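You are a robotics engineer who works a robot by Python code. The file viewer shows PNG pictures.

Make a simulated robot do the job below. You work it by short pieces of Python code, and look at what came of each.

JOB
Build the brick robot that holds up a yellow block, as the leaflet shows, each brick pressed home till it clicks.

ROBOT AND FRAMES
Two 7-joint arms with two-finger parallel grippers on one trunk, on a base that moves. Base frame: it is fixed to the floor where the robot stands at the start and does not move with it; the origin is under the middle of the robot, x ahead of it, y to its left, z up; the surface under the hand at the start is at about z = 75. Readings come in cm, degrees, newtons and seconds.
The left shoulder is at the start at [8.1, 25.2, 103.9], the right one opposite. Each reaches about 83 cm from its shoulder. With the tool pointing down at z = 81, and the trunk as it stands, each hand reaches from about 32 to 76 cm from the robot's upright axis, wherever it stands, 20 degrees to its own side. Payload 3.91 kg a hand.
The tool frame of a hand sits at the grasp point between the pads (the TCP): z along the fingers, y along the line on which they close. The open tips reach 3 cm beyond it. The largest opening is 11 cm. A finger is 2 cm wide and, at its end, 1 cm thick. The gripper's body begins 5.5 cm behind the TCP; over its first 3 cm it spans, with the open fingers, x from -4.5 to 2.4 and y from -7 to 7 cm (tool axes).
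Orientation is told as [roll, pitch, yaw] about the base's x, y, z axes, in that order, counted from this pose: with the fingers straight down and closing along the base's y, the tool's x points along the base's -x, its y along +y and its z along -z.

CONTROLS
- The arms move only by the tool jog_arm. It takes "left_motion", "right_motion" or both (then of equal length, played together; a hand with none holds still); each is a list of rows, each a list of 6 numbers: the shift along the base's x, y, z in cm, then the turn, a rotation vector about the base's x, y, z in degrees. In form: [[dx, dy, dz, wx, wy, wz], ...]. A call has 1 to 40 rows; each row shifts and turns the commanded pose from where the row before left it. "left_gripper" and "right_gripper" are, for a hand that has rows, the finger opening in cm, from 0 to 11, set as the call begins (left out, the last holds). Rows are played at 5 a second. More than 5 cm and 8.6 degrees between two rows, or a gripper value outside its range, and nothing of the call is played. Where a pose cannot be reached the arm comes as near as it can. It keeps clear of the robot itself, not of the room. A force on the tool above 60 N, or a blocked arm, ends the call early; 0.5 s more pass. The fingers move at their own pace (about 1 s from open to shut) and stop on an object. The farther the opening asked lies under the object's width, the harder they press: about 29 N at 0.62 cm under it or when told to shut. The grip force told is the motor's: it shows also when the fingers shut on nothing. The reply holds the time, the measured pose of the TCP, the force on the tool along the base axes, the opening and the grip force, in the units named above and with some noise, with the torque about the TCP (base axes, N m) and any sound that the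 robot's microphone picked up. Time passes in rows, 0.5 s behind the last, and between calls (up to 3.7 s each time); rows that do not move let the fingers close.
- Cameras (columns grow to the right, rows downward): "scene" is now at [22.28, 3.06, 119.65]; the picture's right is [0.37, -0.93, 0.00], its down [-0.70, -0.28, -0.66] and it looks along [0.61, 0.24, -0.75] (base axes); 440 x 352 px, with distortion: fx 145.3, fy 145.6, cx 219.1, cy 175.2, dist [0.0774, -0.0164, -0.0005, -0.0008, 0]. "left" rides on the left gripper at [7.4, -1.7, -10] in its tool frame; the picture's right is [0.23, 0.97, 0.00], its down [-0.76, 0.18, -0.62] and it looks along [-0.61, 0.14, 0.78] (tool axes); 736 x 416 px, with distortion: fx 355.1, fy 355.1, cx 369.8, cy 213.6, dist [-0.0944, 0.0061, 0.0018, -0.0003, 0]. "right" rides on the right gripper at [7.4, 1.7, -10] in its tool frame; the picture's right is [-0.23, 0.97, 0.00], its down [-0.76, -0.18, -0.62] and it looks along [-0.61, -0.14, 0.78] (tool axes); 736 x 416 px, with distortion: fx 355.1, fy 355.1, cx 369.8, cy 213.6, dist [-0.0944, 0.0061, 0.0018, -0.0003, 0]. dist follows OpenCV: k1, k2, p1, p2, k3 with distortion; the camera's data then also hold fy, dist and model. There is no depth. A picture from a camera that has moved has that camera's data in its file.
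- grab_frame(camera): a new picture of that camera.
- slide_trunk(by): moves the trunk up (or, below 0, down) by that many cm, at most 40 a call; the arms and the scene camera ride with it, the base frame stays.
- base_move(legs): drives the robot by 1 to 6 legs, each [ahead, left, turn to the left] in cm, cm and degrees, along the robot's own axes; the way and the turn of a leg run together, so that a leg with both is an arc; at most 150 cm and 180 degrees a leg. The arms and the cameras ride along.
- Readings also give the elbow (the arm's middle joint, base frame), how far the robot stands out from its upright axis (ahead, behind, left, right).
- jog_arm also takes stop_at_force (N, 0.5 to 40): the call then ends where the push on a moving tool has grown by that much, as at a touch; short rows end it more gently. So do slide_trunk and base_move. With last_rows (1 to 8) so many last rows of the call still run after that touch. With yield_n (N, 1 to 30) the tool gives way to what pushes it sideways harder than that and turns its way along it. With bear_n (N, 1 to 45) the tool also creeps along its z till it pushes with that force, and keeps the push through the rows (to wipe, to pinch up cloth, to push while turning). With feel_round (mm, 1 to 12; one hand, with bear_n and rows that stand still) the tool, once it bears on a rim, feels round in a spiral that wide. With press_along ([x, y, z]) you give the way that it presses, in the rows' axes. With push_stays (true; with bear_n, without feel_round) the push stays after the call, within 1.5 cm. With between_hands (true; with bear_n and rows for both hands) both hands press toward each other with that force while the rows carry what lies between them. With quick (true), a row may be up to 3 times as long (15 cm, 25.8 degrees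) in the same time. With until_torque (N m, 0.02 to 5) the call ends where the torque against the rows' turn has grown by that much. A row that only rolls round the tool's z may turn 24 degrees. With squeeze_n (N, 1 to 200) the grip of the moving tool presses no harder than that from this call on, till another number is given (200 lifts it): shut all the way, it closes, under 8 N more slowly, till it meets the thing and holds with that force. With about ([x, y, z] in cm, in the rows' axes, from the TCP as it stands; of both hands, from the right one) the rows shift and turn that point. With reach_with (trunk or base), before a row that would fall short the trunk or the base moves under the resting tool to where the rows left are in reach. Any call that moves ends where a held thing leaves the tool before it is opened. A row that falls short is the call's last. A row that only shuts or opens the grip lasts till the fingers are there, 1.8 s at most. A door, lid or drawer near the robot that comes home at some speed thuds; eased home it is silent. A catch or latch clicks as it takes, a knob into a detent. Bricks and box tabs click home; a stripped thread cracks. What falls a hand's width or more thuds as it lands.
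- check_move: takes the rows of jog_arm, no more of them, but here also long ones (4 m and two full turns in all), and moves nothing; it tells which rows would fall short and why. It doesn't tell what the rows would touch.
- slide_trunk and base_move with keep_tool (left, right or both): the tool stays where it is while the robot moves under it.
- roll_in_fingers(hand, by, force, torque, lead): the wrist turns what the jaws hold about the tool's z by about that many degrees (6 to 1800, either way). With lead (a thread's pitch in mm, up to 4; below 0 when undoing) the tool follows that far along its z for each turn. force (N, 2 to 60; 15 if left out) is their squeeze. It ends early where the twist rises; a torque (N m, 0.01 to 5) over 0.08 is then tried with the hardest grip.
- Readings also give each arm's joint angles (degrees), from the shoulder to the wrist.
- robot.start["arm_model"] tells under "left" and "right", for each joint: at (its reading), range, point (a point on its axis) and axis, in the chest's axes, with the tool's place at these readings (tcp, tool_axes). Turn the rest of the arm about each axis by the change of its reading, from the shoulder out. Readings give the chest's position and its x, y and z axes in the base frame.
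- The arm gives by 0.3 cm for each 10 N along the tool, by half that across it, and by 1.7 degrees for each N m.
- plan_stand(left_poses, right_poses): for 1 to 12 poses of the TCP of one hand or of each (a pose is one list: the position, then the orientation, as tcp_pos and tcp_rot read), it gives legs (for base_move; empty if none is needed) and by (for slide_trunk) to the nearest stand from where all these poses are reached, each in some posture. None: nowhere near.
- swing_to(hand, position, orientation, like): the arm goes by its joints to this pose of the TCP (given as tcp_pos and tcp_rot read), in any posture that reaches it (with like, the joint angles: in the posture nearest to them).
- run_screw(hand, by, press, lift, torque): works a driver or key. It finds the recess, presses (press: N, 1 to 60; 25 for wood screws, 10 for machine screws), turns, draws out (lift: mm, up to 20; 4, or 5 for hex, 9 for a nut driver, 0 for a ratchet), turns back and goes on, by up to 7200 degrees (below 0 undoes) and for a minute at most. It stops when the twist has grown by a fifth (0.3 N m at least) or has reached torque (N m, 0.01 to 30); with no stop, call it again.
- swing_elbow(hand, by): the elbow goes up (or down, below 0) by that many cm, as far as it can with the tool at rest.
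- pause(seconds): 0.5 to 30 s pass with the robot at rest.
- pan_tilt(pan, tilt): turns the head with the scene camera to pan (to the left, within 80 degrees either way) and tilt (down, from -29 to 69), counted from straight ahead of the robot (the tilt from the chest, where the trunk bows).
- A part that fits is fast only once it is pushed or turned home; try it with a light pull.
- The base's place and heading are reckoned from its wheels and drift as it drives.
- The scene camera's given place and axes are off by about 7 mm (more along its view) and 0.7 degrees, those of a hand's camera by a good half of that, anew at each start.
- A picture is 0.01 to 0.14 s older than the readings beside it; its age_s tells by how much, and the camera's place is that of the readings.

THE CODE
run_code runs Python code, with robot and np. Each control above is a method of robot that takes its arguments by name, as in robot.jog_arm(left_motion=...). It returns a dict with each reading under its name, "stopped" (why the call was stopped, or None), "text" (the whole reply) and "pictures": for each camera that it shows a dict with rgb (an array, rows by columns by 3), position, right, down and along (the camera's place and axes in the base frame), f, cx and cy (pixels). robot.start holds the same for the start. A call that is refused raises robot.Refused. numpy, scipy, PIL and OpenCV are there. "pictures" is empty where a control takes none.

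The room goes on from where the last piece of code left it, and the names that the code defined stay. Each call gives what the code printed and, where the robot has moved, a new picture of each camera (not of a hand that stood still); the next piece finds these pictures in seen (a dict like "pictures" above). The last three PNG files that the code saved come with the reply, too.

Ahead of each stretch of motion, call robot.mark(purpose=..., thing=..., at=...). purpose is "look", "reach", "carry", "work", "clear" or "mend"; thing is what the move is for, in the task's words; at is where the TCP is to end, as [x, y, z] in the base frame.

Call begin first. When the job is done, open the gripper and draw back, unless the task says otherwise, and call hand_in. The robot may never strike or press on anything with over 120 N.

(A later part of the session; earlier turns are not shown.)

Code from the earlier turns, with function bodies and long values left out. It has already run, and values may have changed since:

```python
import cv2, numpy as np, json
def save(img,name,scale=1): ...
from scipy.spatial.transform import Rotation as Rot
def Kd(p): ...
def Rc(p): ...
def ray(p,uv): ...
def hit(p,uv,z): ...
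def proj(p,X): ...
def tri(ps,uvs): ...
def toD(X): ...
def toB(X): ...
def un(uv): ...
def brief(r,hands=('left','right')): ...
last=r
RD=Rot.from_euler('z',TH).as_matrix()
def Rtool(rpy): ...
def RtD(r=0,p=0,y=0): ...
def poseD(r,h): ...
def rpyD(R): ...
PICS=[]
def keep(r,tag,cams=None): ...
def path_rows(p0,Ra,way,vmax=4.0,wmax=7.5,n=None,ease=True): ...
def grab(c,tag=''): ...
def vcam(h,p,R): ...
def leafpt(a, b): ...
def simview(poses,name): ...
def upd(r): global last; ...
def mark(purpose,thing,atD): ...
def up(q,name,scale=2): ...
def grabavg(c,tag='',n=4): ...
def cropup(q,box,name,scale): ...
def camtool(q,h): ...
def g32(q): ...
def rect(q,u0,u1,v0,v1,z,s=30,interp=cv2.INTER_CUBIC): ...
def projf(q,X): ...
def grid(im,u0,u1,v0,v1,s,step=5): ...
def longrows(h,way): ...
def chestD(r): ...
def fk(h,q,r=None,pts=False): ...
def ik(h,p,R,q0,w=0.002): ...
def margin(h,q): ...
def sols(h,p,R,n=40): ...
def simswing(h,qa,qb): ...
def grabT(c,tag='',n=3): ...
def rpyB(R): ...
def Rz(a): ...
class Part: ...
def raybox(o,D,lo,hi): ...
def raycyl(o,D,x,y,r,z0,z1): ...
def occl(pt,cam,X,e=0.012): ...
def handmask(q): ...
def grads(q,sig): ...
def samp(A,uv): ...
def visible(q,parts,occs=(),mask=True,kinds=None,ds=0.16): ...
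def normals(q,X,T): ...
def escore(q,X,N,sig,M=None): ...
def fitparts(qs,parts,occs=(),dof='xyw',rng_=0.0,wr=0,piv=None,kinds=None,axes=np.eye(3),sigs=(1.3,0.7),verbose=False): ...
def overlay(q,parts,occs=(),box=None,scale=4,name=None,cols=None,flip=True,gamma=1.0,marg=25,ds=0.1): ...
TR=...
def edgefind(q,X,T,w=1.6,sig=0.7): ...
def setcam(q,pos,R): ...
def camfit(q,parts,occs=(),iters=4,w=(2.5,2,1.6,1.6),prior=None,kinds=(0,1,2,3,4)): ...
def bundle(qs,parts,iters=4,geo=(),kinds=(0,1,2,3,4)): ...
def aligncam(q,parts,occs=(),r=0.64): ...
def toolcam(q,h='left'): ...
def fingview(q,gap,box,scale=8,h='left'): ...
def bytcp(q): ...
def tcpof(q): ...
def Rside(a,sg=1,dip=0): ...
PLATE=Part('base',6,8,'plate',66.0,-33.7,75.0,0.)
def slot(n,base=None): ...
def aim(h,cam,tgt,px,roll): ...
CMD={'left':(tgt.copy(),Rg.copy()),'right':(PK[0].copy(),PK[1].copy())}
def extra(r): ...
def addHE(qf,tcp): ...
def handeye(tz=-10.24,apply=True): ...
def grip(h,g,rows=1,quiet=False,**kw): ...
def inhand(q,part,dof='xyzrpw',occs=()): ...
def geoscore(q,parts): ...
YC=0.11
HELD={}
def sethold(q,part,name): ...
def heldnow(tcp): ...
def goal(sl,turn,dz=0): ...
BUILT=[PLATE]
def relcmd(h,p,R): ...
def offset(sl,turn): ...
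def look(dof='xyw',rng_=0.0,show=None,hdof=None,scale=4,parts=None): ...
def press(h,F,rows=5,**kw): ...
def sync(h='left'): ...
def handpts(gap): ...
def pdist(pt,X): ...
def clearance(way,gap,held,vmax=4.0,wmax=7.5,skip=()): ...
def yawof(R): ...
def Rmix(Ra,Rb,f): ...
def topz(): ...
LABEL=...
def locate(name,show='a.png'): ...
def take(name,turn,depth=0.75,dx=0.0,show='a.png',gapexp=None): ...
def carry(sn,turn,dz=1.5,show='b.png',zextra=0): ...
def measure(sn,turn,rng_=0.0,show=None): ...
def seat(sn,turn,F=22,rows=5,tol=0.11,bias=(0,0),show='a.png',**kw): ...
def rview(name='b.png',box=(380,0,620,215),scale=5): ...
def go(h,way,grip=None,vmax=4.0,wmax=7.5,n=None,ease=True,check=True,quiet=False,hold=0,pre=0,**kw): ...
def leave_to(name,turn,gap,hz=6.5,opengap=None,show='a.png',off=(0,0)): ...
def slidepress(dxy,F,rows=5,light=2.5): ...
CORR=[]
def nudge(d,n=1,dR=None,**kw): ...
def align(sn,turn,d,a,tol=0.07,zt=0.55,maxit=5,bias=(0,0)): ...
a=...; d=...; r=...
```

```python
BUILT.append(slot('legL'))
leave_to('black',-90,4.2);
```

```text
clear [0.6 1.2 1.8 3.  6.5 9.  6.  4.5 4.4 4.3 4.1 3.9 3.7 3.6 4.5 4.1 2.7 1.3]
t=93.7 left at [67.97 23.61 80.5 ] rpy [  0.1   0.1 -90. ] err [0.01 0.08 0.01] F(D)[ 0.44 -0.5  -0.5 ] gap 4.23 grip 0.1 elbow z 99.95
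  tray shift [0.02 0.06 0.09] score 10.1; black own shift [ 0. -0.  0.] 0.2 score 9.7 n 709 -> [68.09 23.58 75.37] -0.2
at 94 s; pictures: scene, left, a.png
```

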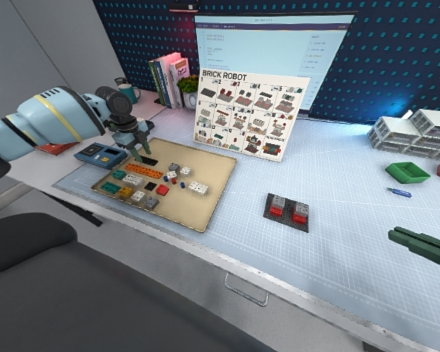

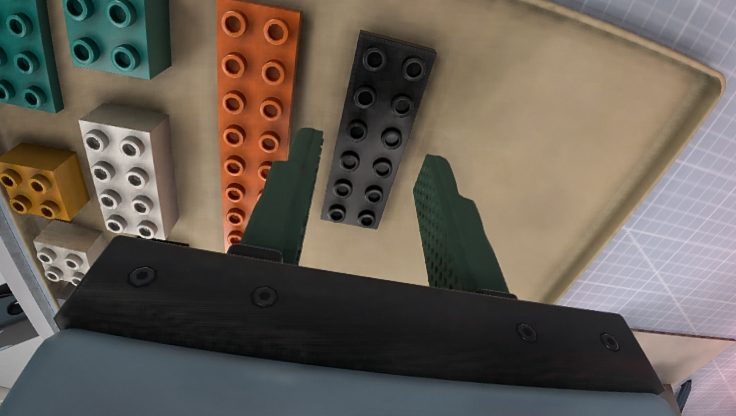

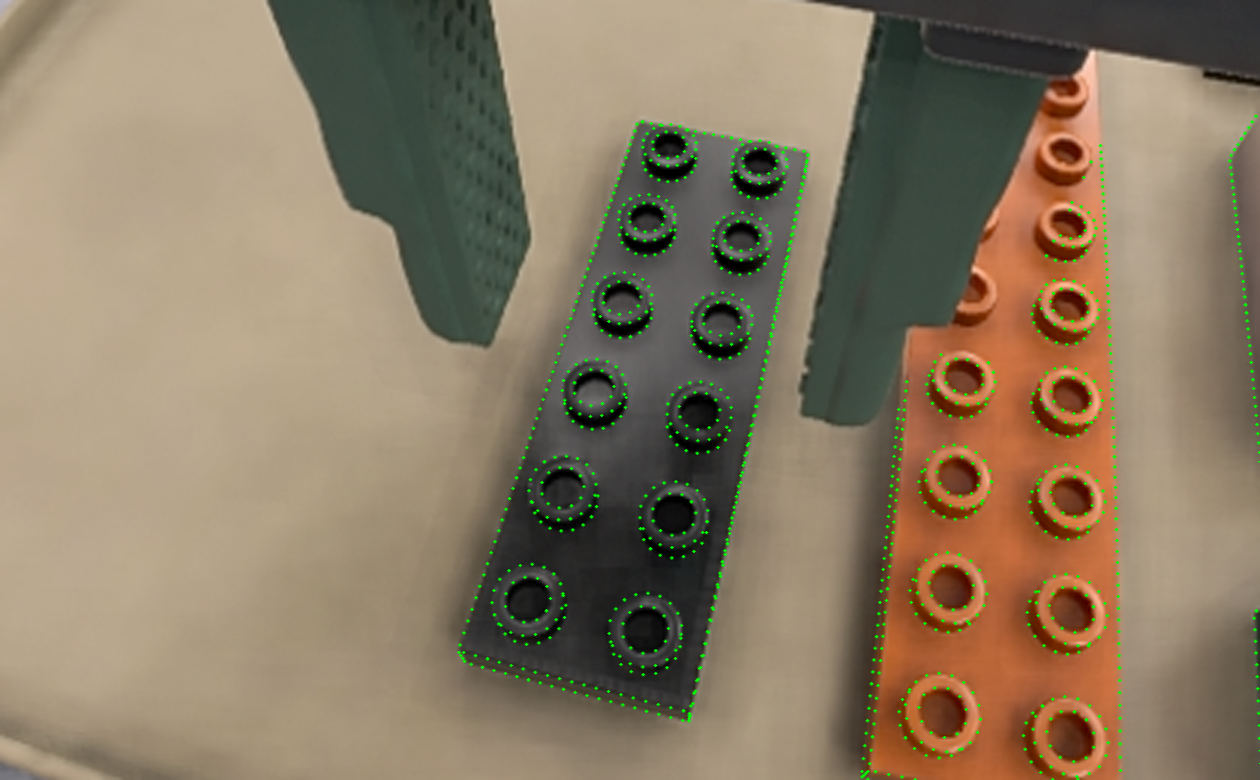

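```python
def take(name,turn,depth=0.75,dx=0.0,dy=0.0,show=None):
    sync();pt=TR[name];Rg=RtD(0,0,pt.yaw+turn);tg=pt.c+[0,0,3+depth]-Rg@[dx,YC+dy,0]
    mark('reach',LABEL[name],tg)
    p0,Ra=CMD['left']
    if np.degrees(Rot.from_matrix(Rg@Ra.T).magnitude())<0.6: Rg=Ra
    way=[(tg,Rg)]
    if np.linalg.norm((tg-p0)[:2])>0.25 and p0[2]-tg[2]>2: way=[(np.r_[tg[:2],p0[2]-0.8],Rg)]+way
    r=go('left',way,vmax=0.55,ease=False,stop_at_force=6)
    if r['stopped'] and poseD(r,'left')[0][2]>tg[2]+0.3: raise RuntimeError('touched on the way down')
    grip('left',0)
    q=bytcp(grabT('left','gripped '+name));x=pt.copy();p,R=q['tcp']
    x.c=x.c+R[:,1]*(YC-(R.T@(x.c-p))[1])
    fitparts(q,[x],[],'xy' if x.kind=='round' else 'xyw',rng_=0.24)
    near=[o for o in TR.values() if o is not pt and np.linalg.norm(o.c-pt.c)<12]
    z0=x.c[2];s=fitparts(q,[x],near,'xyz' if x.kind=='round' else 'xyzw')
    o=R.T@(x.c-p);Rr=R.T@x.R
    HELD.update(part=x,o=o,Rr=Rr,name=name,label=LABEL[name],qg=q,near=near);del TR[name]
    print('  held',name,'o',o,'dz fit',round(x.c[2]-z0,2),'rel',Rot.from_matrix(Rr@np.diag([-1,1,-1.])).as_euler('zyx',degrees=True),'score',round(s[0],1))
    if show: overlay(q,[x],near,name=show,marg=40,scale=4,gamma=0.8)
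take('black',-90,depth=0.14,show='a.png')
d,a=carry('hip',0,dz=1.3,show='b.png')
x=heldnow(poseD(last,'left'));q=[p for p in PICS if p['cam']=='left'][-1];q=bytcp(q);x0=x.copy();print(fitparts(q,[x],BUILT,'xyzrpw'),x.c-x0.c,np.degrees(Rot.from_matrix(x.R@x0.R.T).as_rotvec()))
```

```text
t=94.8 left at [67.97 23.42 78.55] rpy [  0.1   0.1 -89.9] err [-0.01 -0.15  0.04] F(D)[ 0.39 -0.37  0.2 ] gap 4.23 grip 0.0 elbow z 99.23
t=95.4 left grip-> gap 3.07 force 28.8 at [67.97 23.41 78.56] rpy [  0.1   0.1 -89.9] F(D)[ 0.44 -0.5  -0.1 ] stop=None
  held black o [0.05 0.1  3.13] dz fit 0.06 rel [-89.76  -0.1    0.1 ] score 9.8
clear [1.1 2.4 3.6 3.3 3.4 3.6 3.8 4.  4.1 4.3 4.4 4.5 5.2 4.4 2.3 2.1 2.  1.8 0.9]
t=99.7 left at [ 65.86 -34.17  83.77] rpy [  0.1  -0.1 -89.9] err [ 0.16  0.08 -0.1 ] F(D)[-0.09  0.58 -0.2 ] gap 3.07 grip 28.7 elbow z 98.81
  model [ 65.95 -34.22  74.87] 0.12 moved [ 0.15 -0.03 -0.09] 0.01 score 9.57 996
  held moved (tool) [-0.  0.  0.] [-0.    0.   -0.01] 10.82
  brick - slot: [0.02 0.1  1.29] turn [-0.2  -0.   -0.26]
(np.float64(10.875910695146375), 591) [ 0.01 -0.03 -0.04] [-0.45 -0.27 -0.04]
at 100 s; pictures: scene, left, a.png, b.png
```

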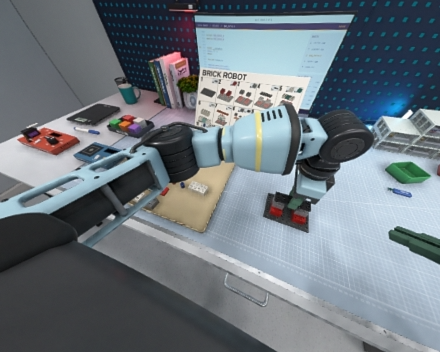

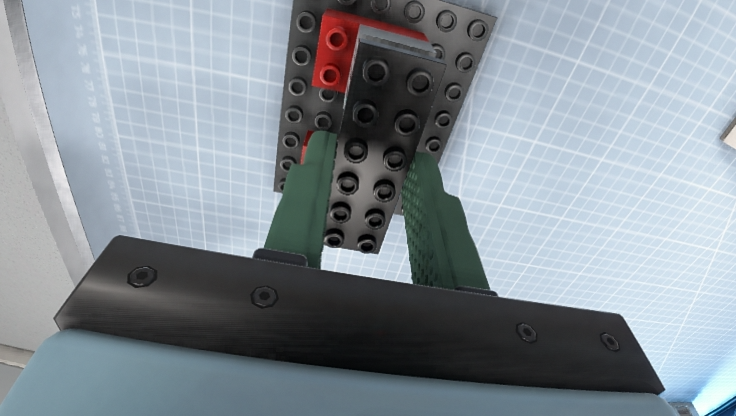

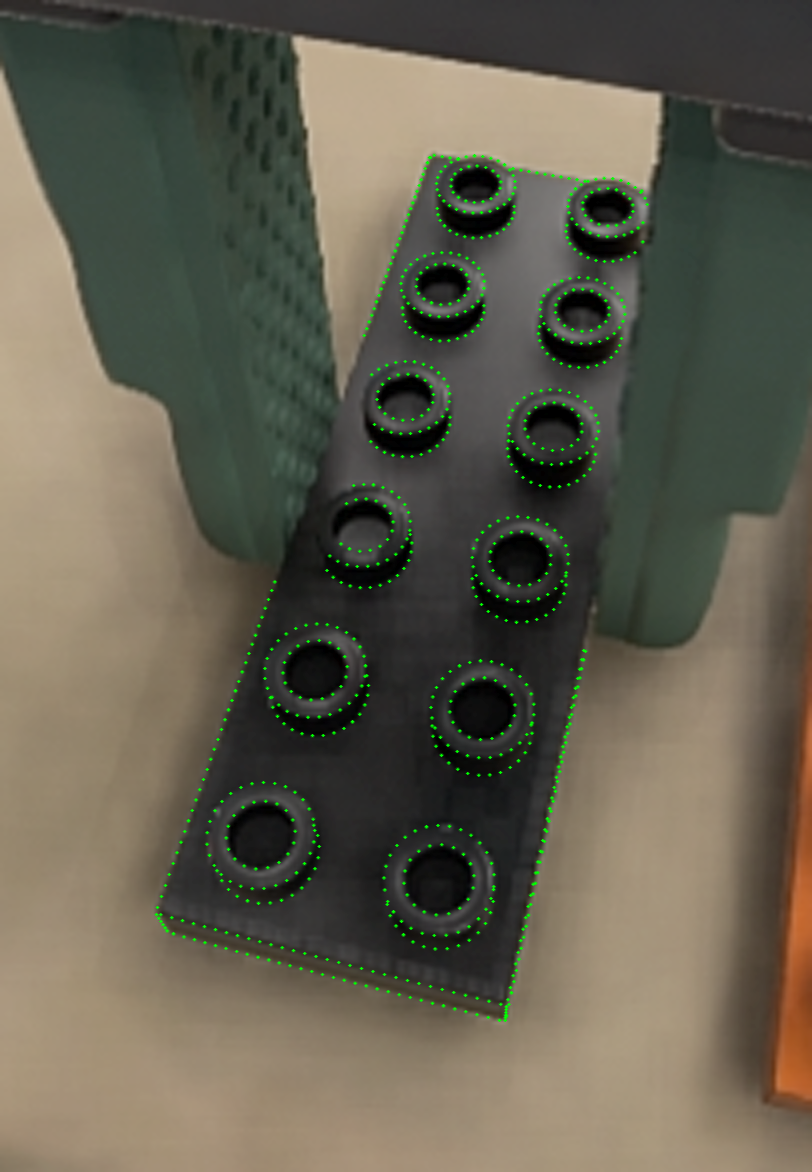

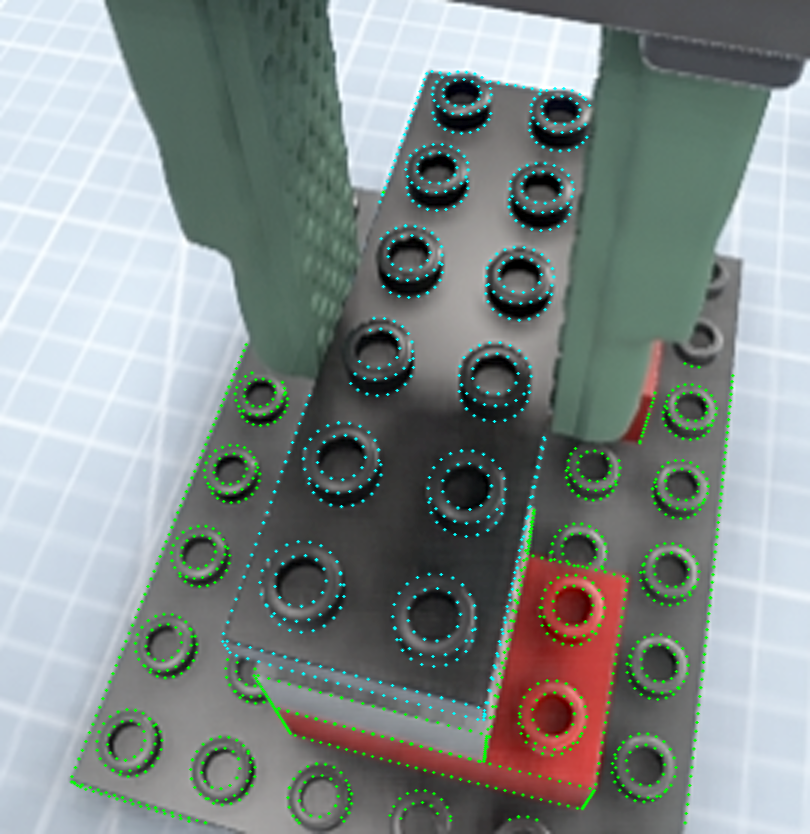

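```python
def flatten():
    piv=BUILT[-1].c.copy();Rm=Rz(PLATE.yaw)@PLATE.R.T
    for p in BUILT: p.c=Rm@(p.c-piv)+piv;p.R=Rm@p.R
def look(dof='xyzw',rng_=0.0,show=None,hdof=None,scale=4,six=True,q=None):
    q=q or bytcp(grabT('left','build'));hb=heldnow(q['tcp']) if HELD else None;oc=[hb] if hb else []
    flatten();c0=BUILT[-1].c.copy();y0=PLATE.yaw
    s=fitparts(q,BUILT,oc,dof,rng_=rng_,piv=BUILT[-1].c);c4=BUILT[-1].c.copy()
    if six: s=fitparts(q,BUILT,oc,'xyzrpw',piv=BUILT[-1].c,sigs=(0.8,0.7))
    print('  model',PLATE.c,'top moved',BUILT[-1].c-c0,'rpy',Rot.from_matrix(PLATE.R).as_euler('xyz',degrees=True),'6-4',BUILT[-1].c-c4,'score',round(s[0],1),s[1])
    if hb and hdof:
        x=hb.copy();s=fitparts(q,[x],BUILT,hdof);oc=[x];q['heldfit']=x
    if show: overlay(q,BUILT+oc,name=show,scale=scale,cols=[(0,255,0)]*len(BUILT)+[(0,255,255)],gamma=0.75,ds=0.14)
    return q
def home(sn,turn,F,d,a,rows=5,tol=0.07,show=None,bias=(0,0)):
    d,a=align(sn,turn,d,a,tol=tol,bias=bias)
    mark('work',HELD['label']+' (press home)',goal(slot(sn),turn)[0])
    r=press('left',F,rows);HELD['F']=F
    d,a=measure(sn,turn,show=show)
    return r.get('heard'),d,a
d,a=measure('hip',0)
h,d,a=home('hip',0,28,d,a,rows=6,show='a.png');rview();
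```

```text
model [ 65.95 -34.22  74.86] top moved [-0.01 -0.   -0.01] rpy [ 0.03 -0.28  0.14] 6-4 [-0.01 -0.   -0.01] score 9.7 1001
  brick - slot: [0.03 0.1  1.29] turn [-0.23  0.28 -0.29]
  model [ 66.01 -34.15  74.97] top moved [0.06 0.07 0.11] rpy [ 0.05 -0.1   0.17] 6-4 [-0. -0. -0.] score 9.1 956
  brick - slot: [-0.13  0.06  0.52] turn [-0.35  0.2  -0.29]
   asked [-0.03 -0.1  -0.74] [0. 0. 0.] got [-0.16 -0.04 -0.77]
  model [ 65.85 -34.26  74.92] top moved [-0.17 -0.11 -0.06] rpy [ 0.06 -0.15  0.26] 6-4 [-0. -0. -0.] score 9.5 994
  brick - slot: [ 0.05 -0.01  0.5 ] turn [-0.37  0.25 -0.29]
   asked [ 0.13 -0.06  0.  ] [0. 0. 0.] got [ 0.18 -0.08 -0.02]
t=102.4 press 28: moved [ 0.02  0.08 -0.56] at [ 65.8  -34.24  82.47] rpy [  0.4  -0.2 -89.7] F(D)[-0.77  2.9  27.7 ] mean [-1.14, 1.56, 17.55] T(D)[0.16 0.1  0.04] gap 3.07 stop=None
  >> heard: click
  model [ 65.92 -34.21  74.85] top moved [ 0.09  0.05 -0.06] rpy [0.02 0.03 0.12] 6-4 [0. 0. 0.] score 9.4 991
  brick - slot: [0.   0.01 0.  ] turn [-0.32 -0.34 -0.04]
at 102 s; pictures: scene, left, a.png, b.png
```

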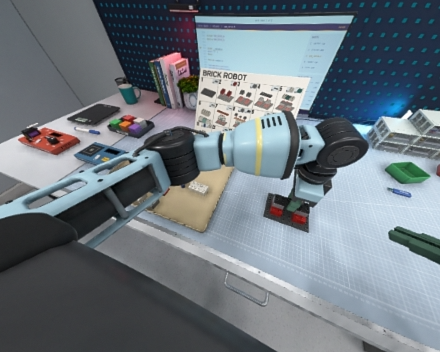

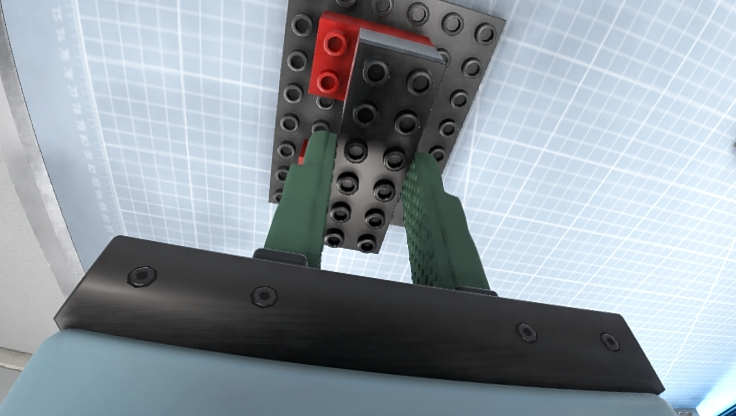

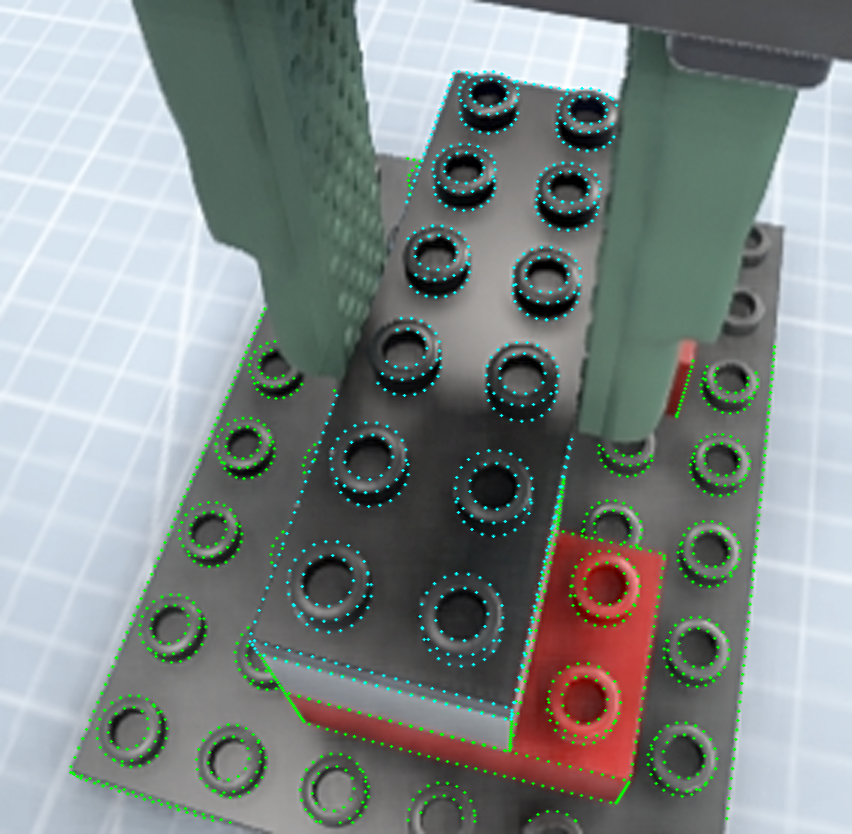

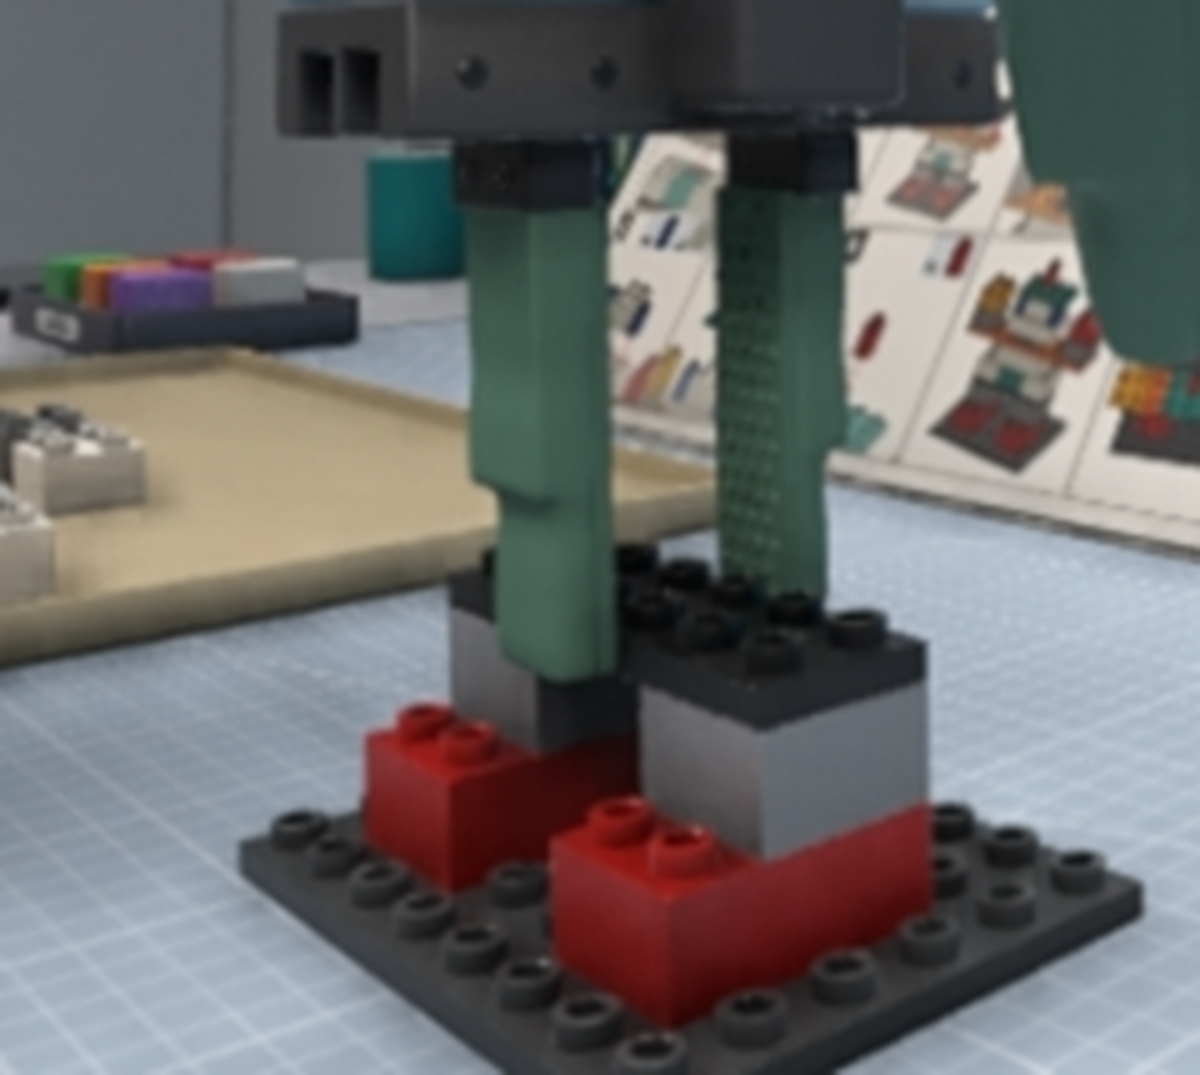

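```python
BUILT.append(slot('hip'));flatten()
leave_to('whiteA',-90,4.1);
```

```text
clear [0.5 1.7 2.1 2.3 4.6 8.2 7.4 4.8 4.1 3.7 3.2 2.2 1.3]
t=106.5 left at [67.77  4.37 82.02] rpy [ -0.2   0.  -89.8] err [-0.14  0.13  0.15] F(D)[ 0.5  -0.09 -0.1 ] gap 4.1 grip 0.1 elbow z 99.19
  tray shift [-0.04  0.07 -0.06] score 8.0; whiteA own shift [ 0. -0.  0.] -0.3 score 7.0 n 305 -> [67.99  4.31 75.3 ] 0.2
at 106 s; pictures: scene, left, a.png
```

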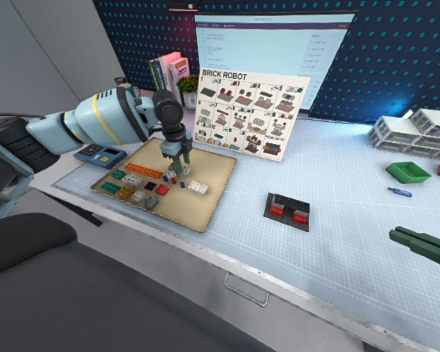

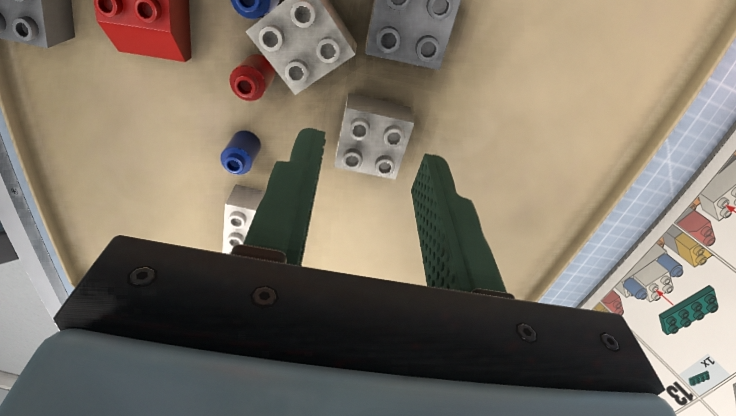

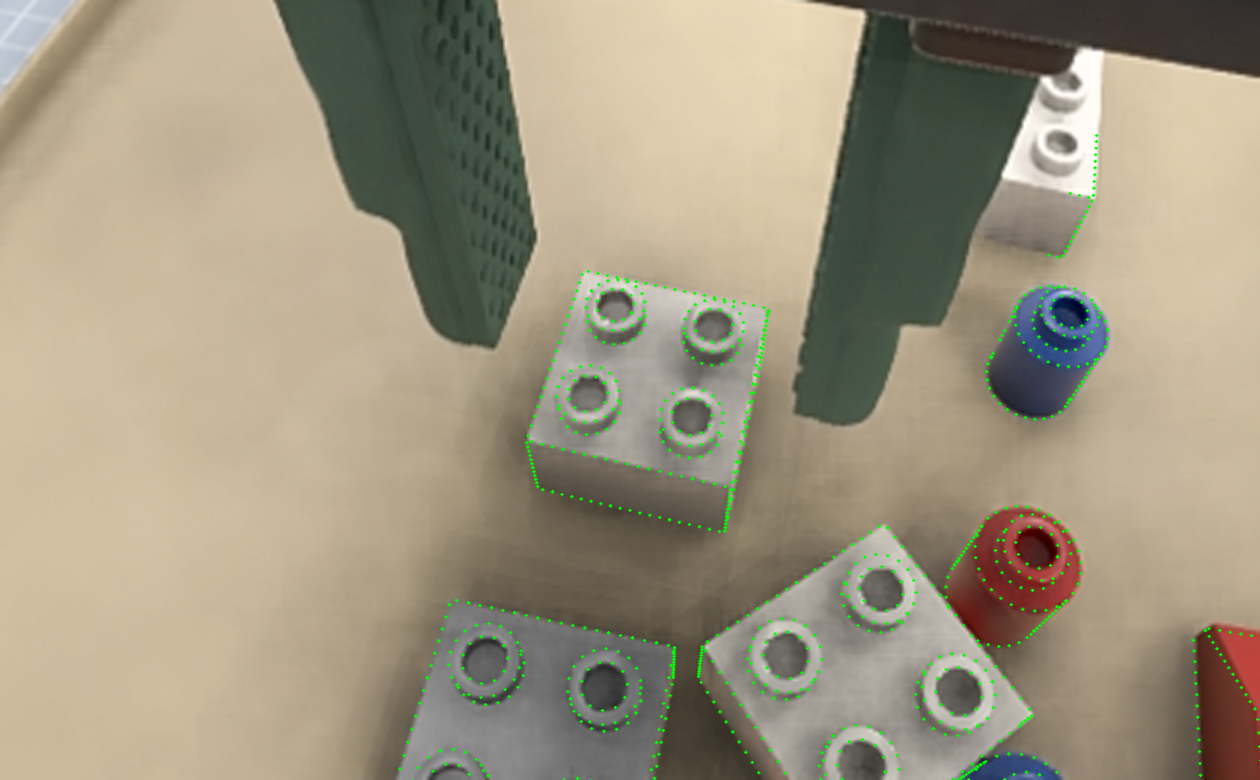

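```python
take('whiteA',-90)
d,a=carry('bodyR',0,dz=1.0,show=None)
h,d,a=home('bodyR',0,15,d,a,show='a.png');rview();
```

```text
t=108.1 left at [68.06  4.08 78.89] rpy [ -0.2   0.  -89.7] err [ 0.18 -0.22 -0.16] F(D)[ 0.19  0.46 -0.3 ] gap 4.1 grip 0.0 elbow z 98.0
t=108.7 left grip-> gap 3.06 force 29.1 at [68.05  4.1  78.88] rpy [ -0.2   0.  -89.7] F(D)[ 0.19 -0.07 -1.  ] stop=None
  held whiteA o [0.07 0.1  3.58] dz fit -0.01 rel [-89.91   0.    -0.2 ] score 7.3
clear [1.6 2.1 3.2 3.5 4.  4.4 5.7 8.8 5.4 2.3 1.8 1.7 1.6 0.6]
t=112.0 left at [ 65.57 -37.44  84.51] rpy [ -0.2   0.1 -89.7] err [-0.27  0.05 -0.05] F(D)[-0.21 -0.24 -1.  ] gap 3.06 grip 29.4 elbow z 100.2
  model [ 66.03 -34.32  74.86] top moved [ 0.11 -0.11  0.  ] rpy [0.   0.04 0.02] 6-4 [ 0. -0. -0.] score 9.2 1139
  brick - slot: [-0.38  0.17  0.95] turn [ 0.1  -0.04  0.25]
  model [ 66.13 -34.26  74.81] top moved [ 0.1   0.07 -0.05] rpy [-0.07  0.1   0.01] 6-4 [ 0.01  0.   -0.01] score 8.9 1141
  brick - slot: [ 0.06 -0.07  0.57] turn [-0.03  0.1   0.26]
   asked [ 0.38 -0.17 -0.4 ] [0. 0. 0.] got [ 0.43 -0.24 -0.38]
  model [ 66.15 -34.21  74.82] top moved [0.03 0.02 0.01] rpy [ 0.32  0.06 -0.26] 6-4 [ 0.   -0.01 -0.  ] score 6.3 1132
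  brick - slot: [-0.03 -0.09  0.71] turn [-0.32 -0.06  0.55]
   asked [-0.06  0.07  0.  ] [0. 0. 0.] got [-0.09 -0.02  0.14]
  model [ 66.04 -34.22  74.9 ] top moved [-0.12  0.02  0.09] rpy [-0.09  0.06  0.04] 6-4 [ 0.01  0.   -0.01] score 8.9 1142
  brick - slot: [0.08 0.06 0.57] turn [-0.01  0.04  0.3 ]
   asked [0.03 0.09 0.  ] [0. 0. 0.] got [ 0.11  0.15 -0.14]
  model [ 66.04 -34.2   74.9 ] top moved [ 0.01  0.01 -0.01] rpy [-0.    0.13 -0.09] 6-4 [ 0.01 -0.   -0.  ] score 8.8 1140
  brick - slot: [0.08 0.05 0.59] turn [ 0.   -0.03  0.34]
   asked [-0.08 -0.06  0.  ] [0. 0. 0.] got [ 0.   -0.    0.02]
  model [ 66.06 -34.25  74.96] top moved [ 0.03 -0.04  0.07] rpy [-0.01  0.19 -0.08] 6-4 [0.01 0.   0.  ] score 9.2 1129
  brick - slot: [-0.01  0.01  0.6 ] turn [ 0.01 -0.09  0.44]
   asked [-0.08 -0.05  0.  ] [0. 0. 0.] got [-0.09 -0.04  0.01]
t=115.8 press 15: moved [ 0.03  0.03 -0.63] at [ 66.01 -37.48  83.64] rpy [ -0.2  -0.1 -89.8] F(D)[-0.57  1.52 15.5 ] mean [-0.48, 1.1, 9.36] T(D)[ 0.04  0.08 -0.03] gap 3.06 stop=None
  >> heard: click
  model [ 66.09 -34.21  74.93] top moved [ 0.03  0.04 -0.03] rpy [-0.01  0.11 -0.06] 6-4 [0.   0.01 0.01] score 9.1 1117
  brick - slot: [-0.   -0.    0.01] turn [-0.09 -0.11  0.39]
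at 116 s; pictures: scene, left, a.png, b.png
```

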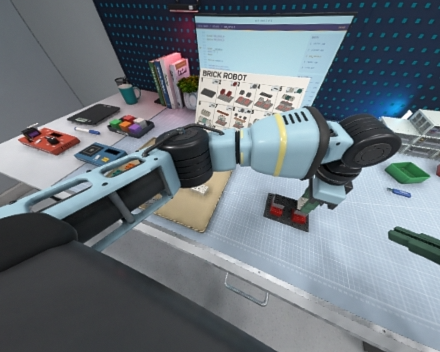

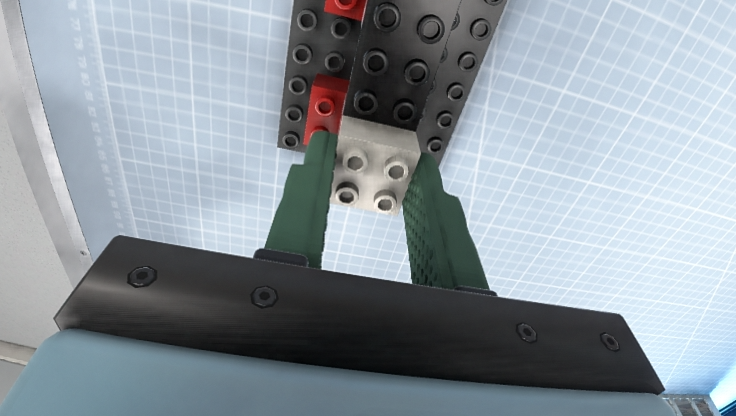

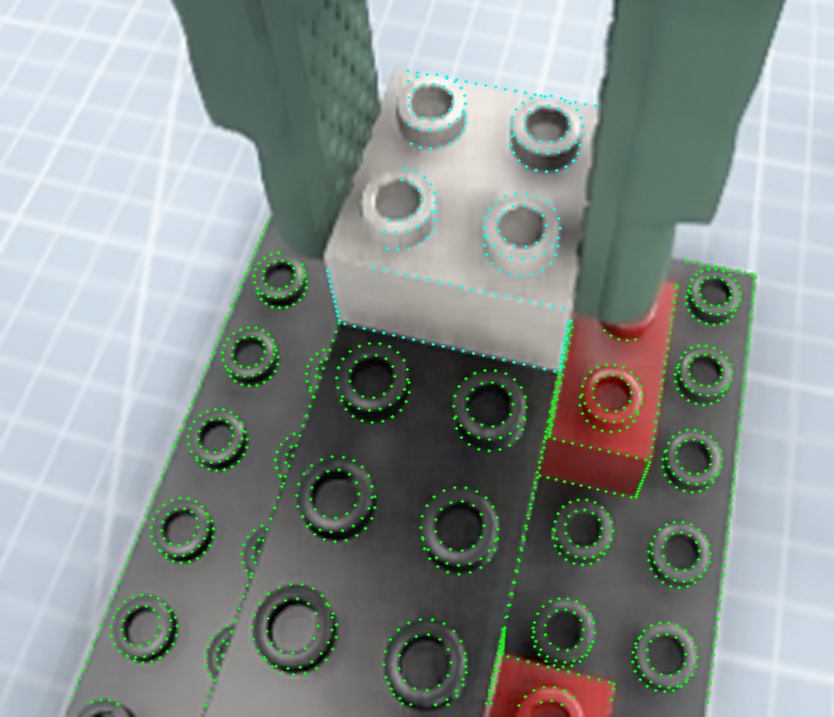

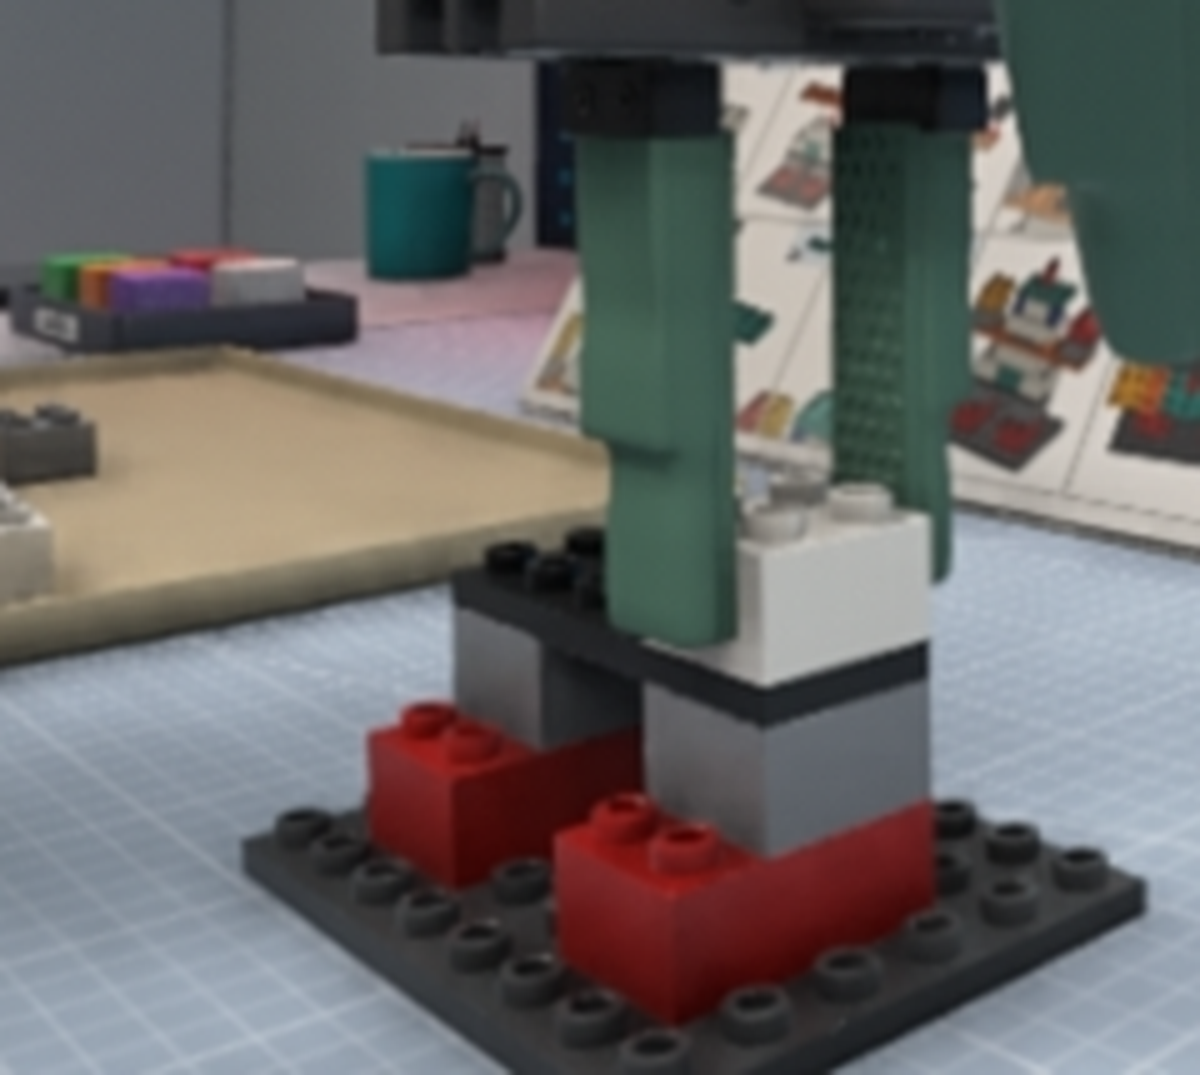

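```python
def robustfit(q,parts,oc,piv,rng_=0.24):
    st=[(p.c.copy(),p.R.copy()) for p in parts];best=None
    for dz in(0,0.16,-0.16):
        for p,(c,R) in zip(parts,st): p.c=c+[0,0,dz];p.R=R.copy()
        s=fitparts(q,parts,oc,'xyzw',rng_=rng_,piv=piv)
        if best is None or s[0]>best[0][0]: best=(s,[(p.c.copy(),p.R.copy()) for p in parts])
    for p,(c,R) in zip(parts,best[1]): p.c=c;p.R=R
    return best[0]
def look(dof='xyzw',rng_=0.0,show=None,hdof=None,scale=4,six=True,q=None):
    q=q or bytcp(grabT('left','build'));hb=heldnow(q['tcp']) if HELD else None;oc=[hb] if hb else []
    flatten();c0=BUILT[-1].c.copy();y0=PLATE.yaw
    s=robustfit(q,BUILT,oc,BUILT[-1].c.copy(),max(rng_,0.24));c4=BUILT[-1].c.copy()
    if six: s=fitparts(q,BUILT,oc,'xyzrpw',piv=BUILT[-1].c,sigs=(0.8,0.7))
    print('  model',PLATE.c,'top moved',BUILT[-1].c-c0,'rpy',Rot.from_matrix(PLATE.R).as_euler('xyz',degrees=True),'6-4',BUILT[-1].c-c4,'score',round(s[0],1),s[1])
    if hb and hdof:
        x=hb.copy();s=fitparts(q,[x],BUILT,hdof);oc=[x];q['heldfit']=x
    if show: overlay(q,BUILT+oc,name=show,scale=scale,cols=[(0,255,0)]*len(BUILT)+[(0,255,255)],gamma=0.75,ds=0.14)
    return q
def align(sn,turn,d,a,tol=0.08,zt=0.55,maxit=5,bias=(0,0),gain=0.87):
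    rnd=HELD['part'].kind=='round';b=np.r_[bias,0];L=max(HELD['part'].half())
    for k in range(maxit):
        e=d-b;ok=np.hypot(e[0],e[1])+(0 if rnd else abs(np.radians(a[2]))*(L-0.8)*0.5)<tol
        if ok and d[2]<1.0: return d,a
        dz=zt-d[2]
        if abs(dz)<0.12 or (d[2]<0.75 and d[2]>0.42): dz=0
        mv=np.array([-e[0]*gain,-e[1]*gain,dz]);dR=np.zeros(3)
        if not rnd and abs(np.radians(a[2]))*(L-0.8)>0.025: dR[2]=-a[2]
        for i in(0,1):
            if abs(a[i])>0.9 or (abs(a[i])>0.55 and d[2]>0.85): dR[i]=-a[i]
        if dR.any():
            Rt=poseD(last,'left')[1];arm=Rt@HELD['o'];mv=mv-np.cross(np.radians(dR),arm)
        j0=np.array(last['left_joint angles'])
        r=nudge(mv,n=max(1,int(np.ceil(np.linalg.norm(mv)/0.45))),dR=dR,stop_at_force=6)
        d0=d;d,a=measure(sn,turn)
        CORR.append((mv,dR,d-d0,np.array(last['left_joint angles'])-j0));print('   asked',mv,dR,'got',d-d0)
        if r['stopped']: raise RuntimeError('touched early')
    e=d-b
    if np.hypot(e[0],e[1])<tol: return d,a
    raise RuntimeError('not aligned')
def home(sn,turn,F,d,a,rows=5,tol=0.08,show=None,bias=(0,0)):
    d,a=align(sn,turn,d,a,tol=tol,bias=bias)
    mark('work',HELD['label']+' (press home)',goal(slot(sn),turn)[0])
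    r=press('left',F,rows);HELD['F']=F
    d,a=measure(sn,turn,show=show)
    return r.get('heard'),d,a
def carry(sn,turn,dz=1.0,show=None,zextra=0,off=(0,0)):
    sync();flatten();p0,Ra=CMD['left'];sl=slot(sn);hv,Rb=goal(sl,turn,dz);hv=hv+[off[0],off[1],0]
    hang=HELD['o'][2];d=hv-p0;d[2]=0;L=np.linalg.norm(d);d/=L
    zs=max(topz()+hang+1.3+zextra,hv[2]+1.2,83.3)
    z1=max(83.6,min(zs,83.6+0.45*(zs-83.6)))
    way=[(p0+[0,0,3.0],Ra),(np.r_[(p0+d*min(7,L*0.22))[:2],z1],Rmix(Ra,Rb,0.15)),(np.r_[(hv-d*min(18,L*0.55))[:2],zs+0.4],Rmix(Ra,Rb,0.7)),(np.r_[(hv-d*2.0)[:2],zs],Rb)]
    if zs-hv[2]>2.0: way.append((np.r_[hv[:2],zs-1.2],Rb))
    way.append((hv,Rb))
    c=clearance(way,last['left_finger_gap'],True);print('clear',c.round(1));assert c[2:-2].min()>0.5 and c.min()>0.2,'path too near'
    mark('carry',HELD['label'],goal(sl,turn)[0])
    go('left',way)
    return measure(sn,turn,rng_=0.48,show=show)
BUILT.append(slot('bodyR'));flatten()
leave_to('teal',-90,4.1);
```

```text
clear [ 0.5  1.   1.6  2.7  4.2  5.1  7.5 10.5  7.8  6.6  6.3  6.   5.7  5.3  4.8  4.6  3.9  3.5  3.1  2.2  1.3]
t=122.1 left at [57.08 26.8  81.79] rpy [ -0.3   0.2 -90.1] err [-0.08 -0.09 -0.01] F(D)[ 0.26 -0.43 -1.  ] gap 4.16 grip 0.0 elbow z 102.89
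  tray shift [ 0.11 -0.19  0.02] score 9.5; teal own shift [0.01 0.01 0.  ] -0.0 score 7.6 n 305 -> [57.39 26.7  75.33] -0.3
at 122 s; pictures: scene, left, a.png
```

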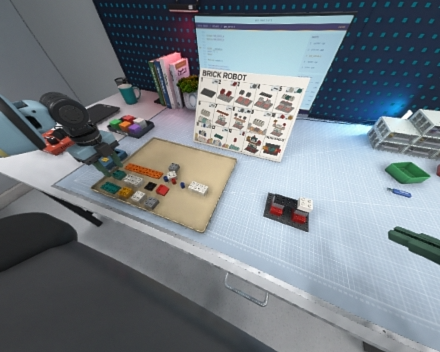

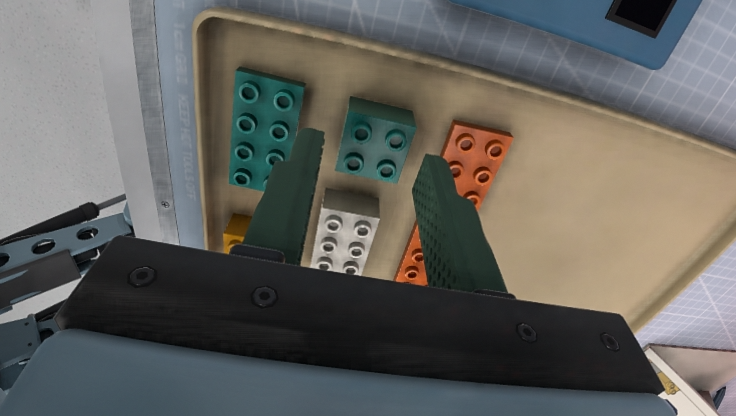

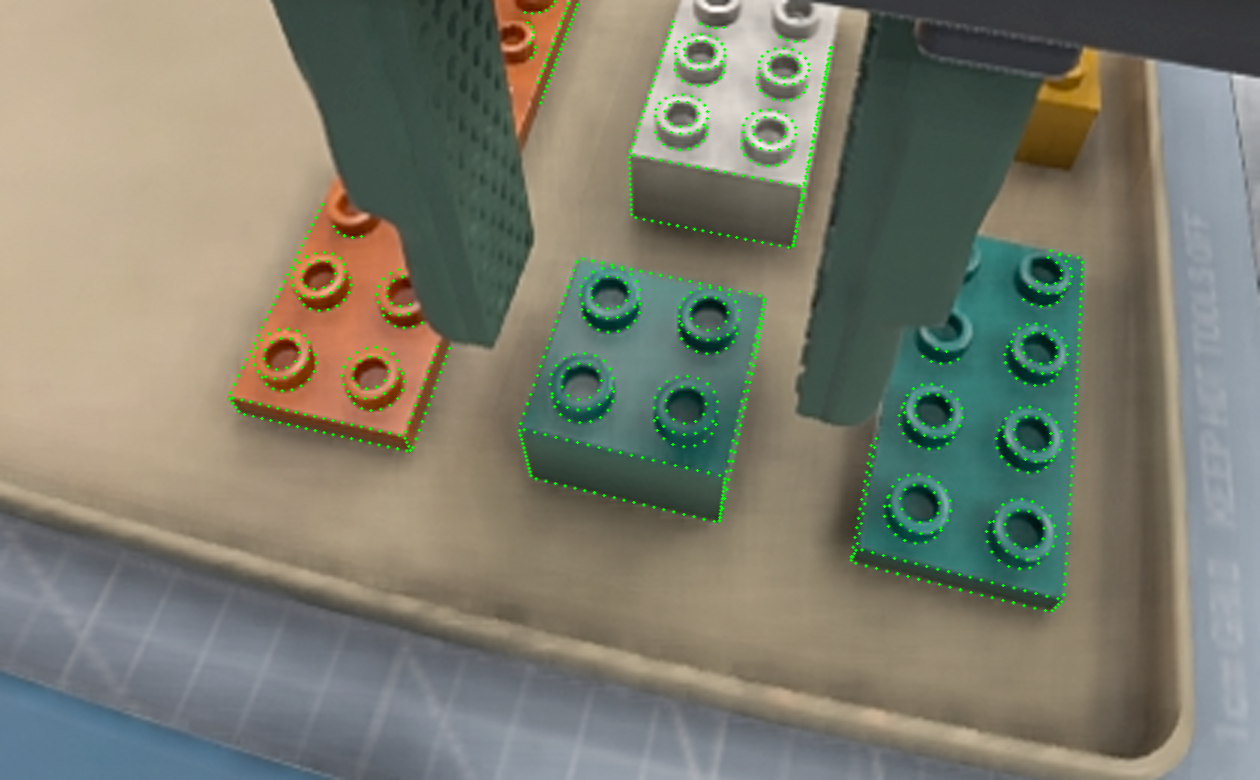

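```python
take('teal',-90)
d,a=carry('bodyM',0,dz=1.0,off=(0,0.6))
h,d,a=home('bodyM',0,15,d,a,show='a.png');rview();
```

```text
t=123.5 left at [57.39 26.83 79.02] rpy [ -0.3   0.2 -90.2] err [ 0.11  0.13 -0.06] F(D)[-0.26 -0.65 -0.9 ] gap 4.16 grip 0.1 elbow z 102.43
t=124.5 left grip-> gap 3.05 force 28.8 at [57.39 26.83 79.03] rpy [ -0.3   0.2 -90.2] F(D)[-0.28  0.11  0.1 ] stop=None
  held teal o [-0.14  0.13  3.76] dz fit -0.06 rel [-89.86  -0.2   -0.3 ] score 7.2
clear [1.2 2.2 2.2 3.3 4.  4.5 5.  5.3 5.6 5.9 6.1 6.3 6.9 9.1 7.1 4.4 3.4 3.3 1.1 0.6]
t=129.0 left at [ 65.94 -33.56  84.96] rpy [ -0.3   0.2 -90.2] err [-0.06 -0.09  0.15] F(D)[0.28 0.43 0.3 ] gap 3.05 grip 29.4 elbow z 101.03
  model [ 66.11 -34.25  74.94] top moved [ 0.03 -0.05  0.01] rpy [ 0.07  0.23 -0.01] 6-4 [ 0.   -0.   -0.01] score 8.8 1547
  brick - slot: [-0.09  0.57  1.14] turn [-0.07 -0.23 -0.11]
  model [ 66.22 -34.25  74.98] top moved [0.11 0.01 0.05] rpy [-0.01  0.24 -0.01] 6-4 [0.01 0.   0.  ] score 8.9 1508
  brick - slot: [-0.01  0.09  0.59] turn [ 0.01 -0.24  0.01]
   asked [ 0.08 -0.49 -0.59] [0. 0. 0.] got [ 0.08 -0.48 -0.54]
  model [ 66.21 -34.22  74.99] top moved [-0.01  0.03  0.01] rpy [-0.03  0.22  0.01] 6-4 [ 0.01 -0.   -0.  ] score 8.8 1507
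  brick - slot: [-0.01  0.05  0.59] turn [ 0.03 -0.22  0.11]
   asked [ 0.01 -0.08  0.  ] [0. 0. 0.] got [ 0.   -0.04 -0.01]
t=131.4 press 15: moved [-0.17 -0.01 -0.3 ] at [ 65.96 -34.05  84.16] rpy [ -0.2  -0.3 -90.2] F(D)[-0.69  3.08 16.3 ] mean [-1.35, 1.65, 12.3] T(D)[-0.11  0.14 -0.05] gap 3.05 stop=None
  model [ 66.05 -34.26  74.93] top moved [-0.16 -0.04 -0.07] rpy [-0.04  0.2   0.02] 6-4 [0. 0. 0.] score 9.2 1490
  brick - slot: [-0.01  0.05  0.35] turn [-0.46 -0.3   0.15]
at 131 s; pictures: scene, left, a.png, b.png
```

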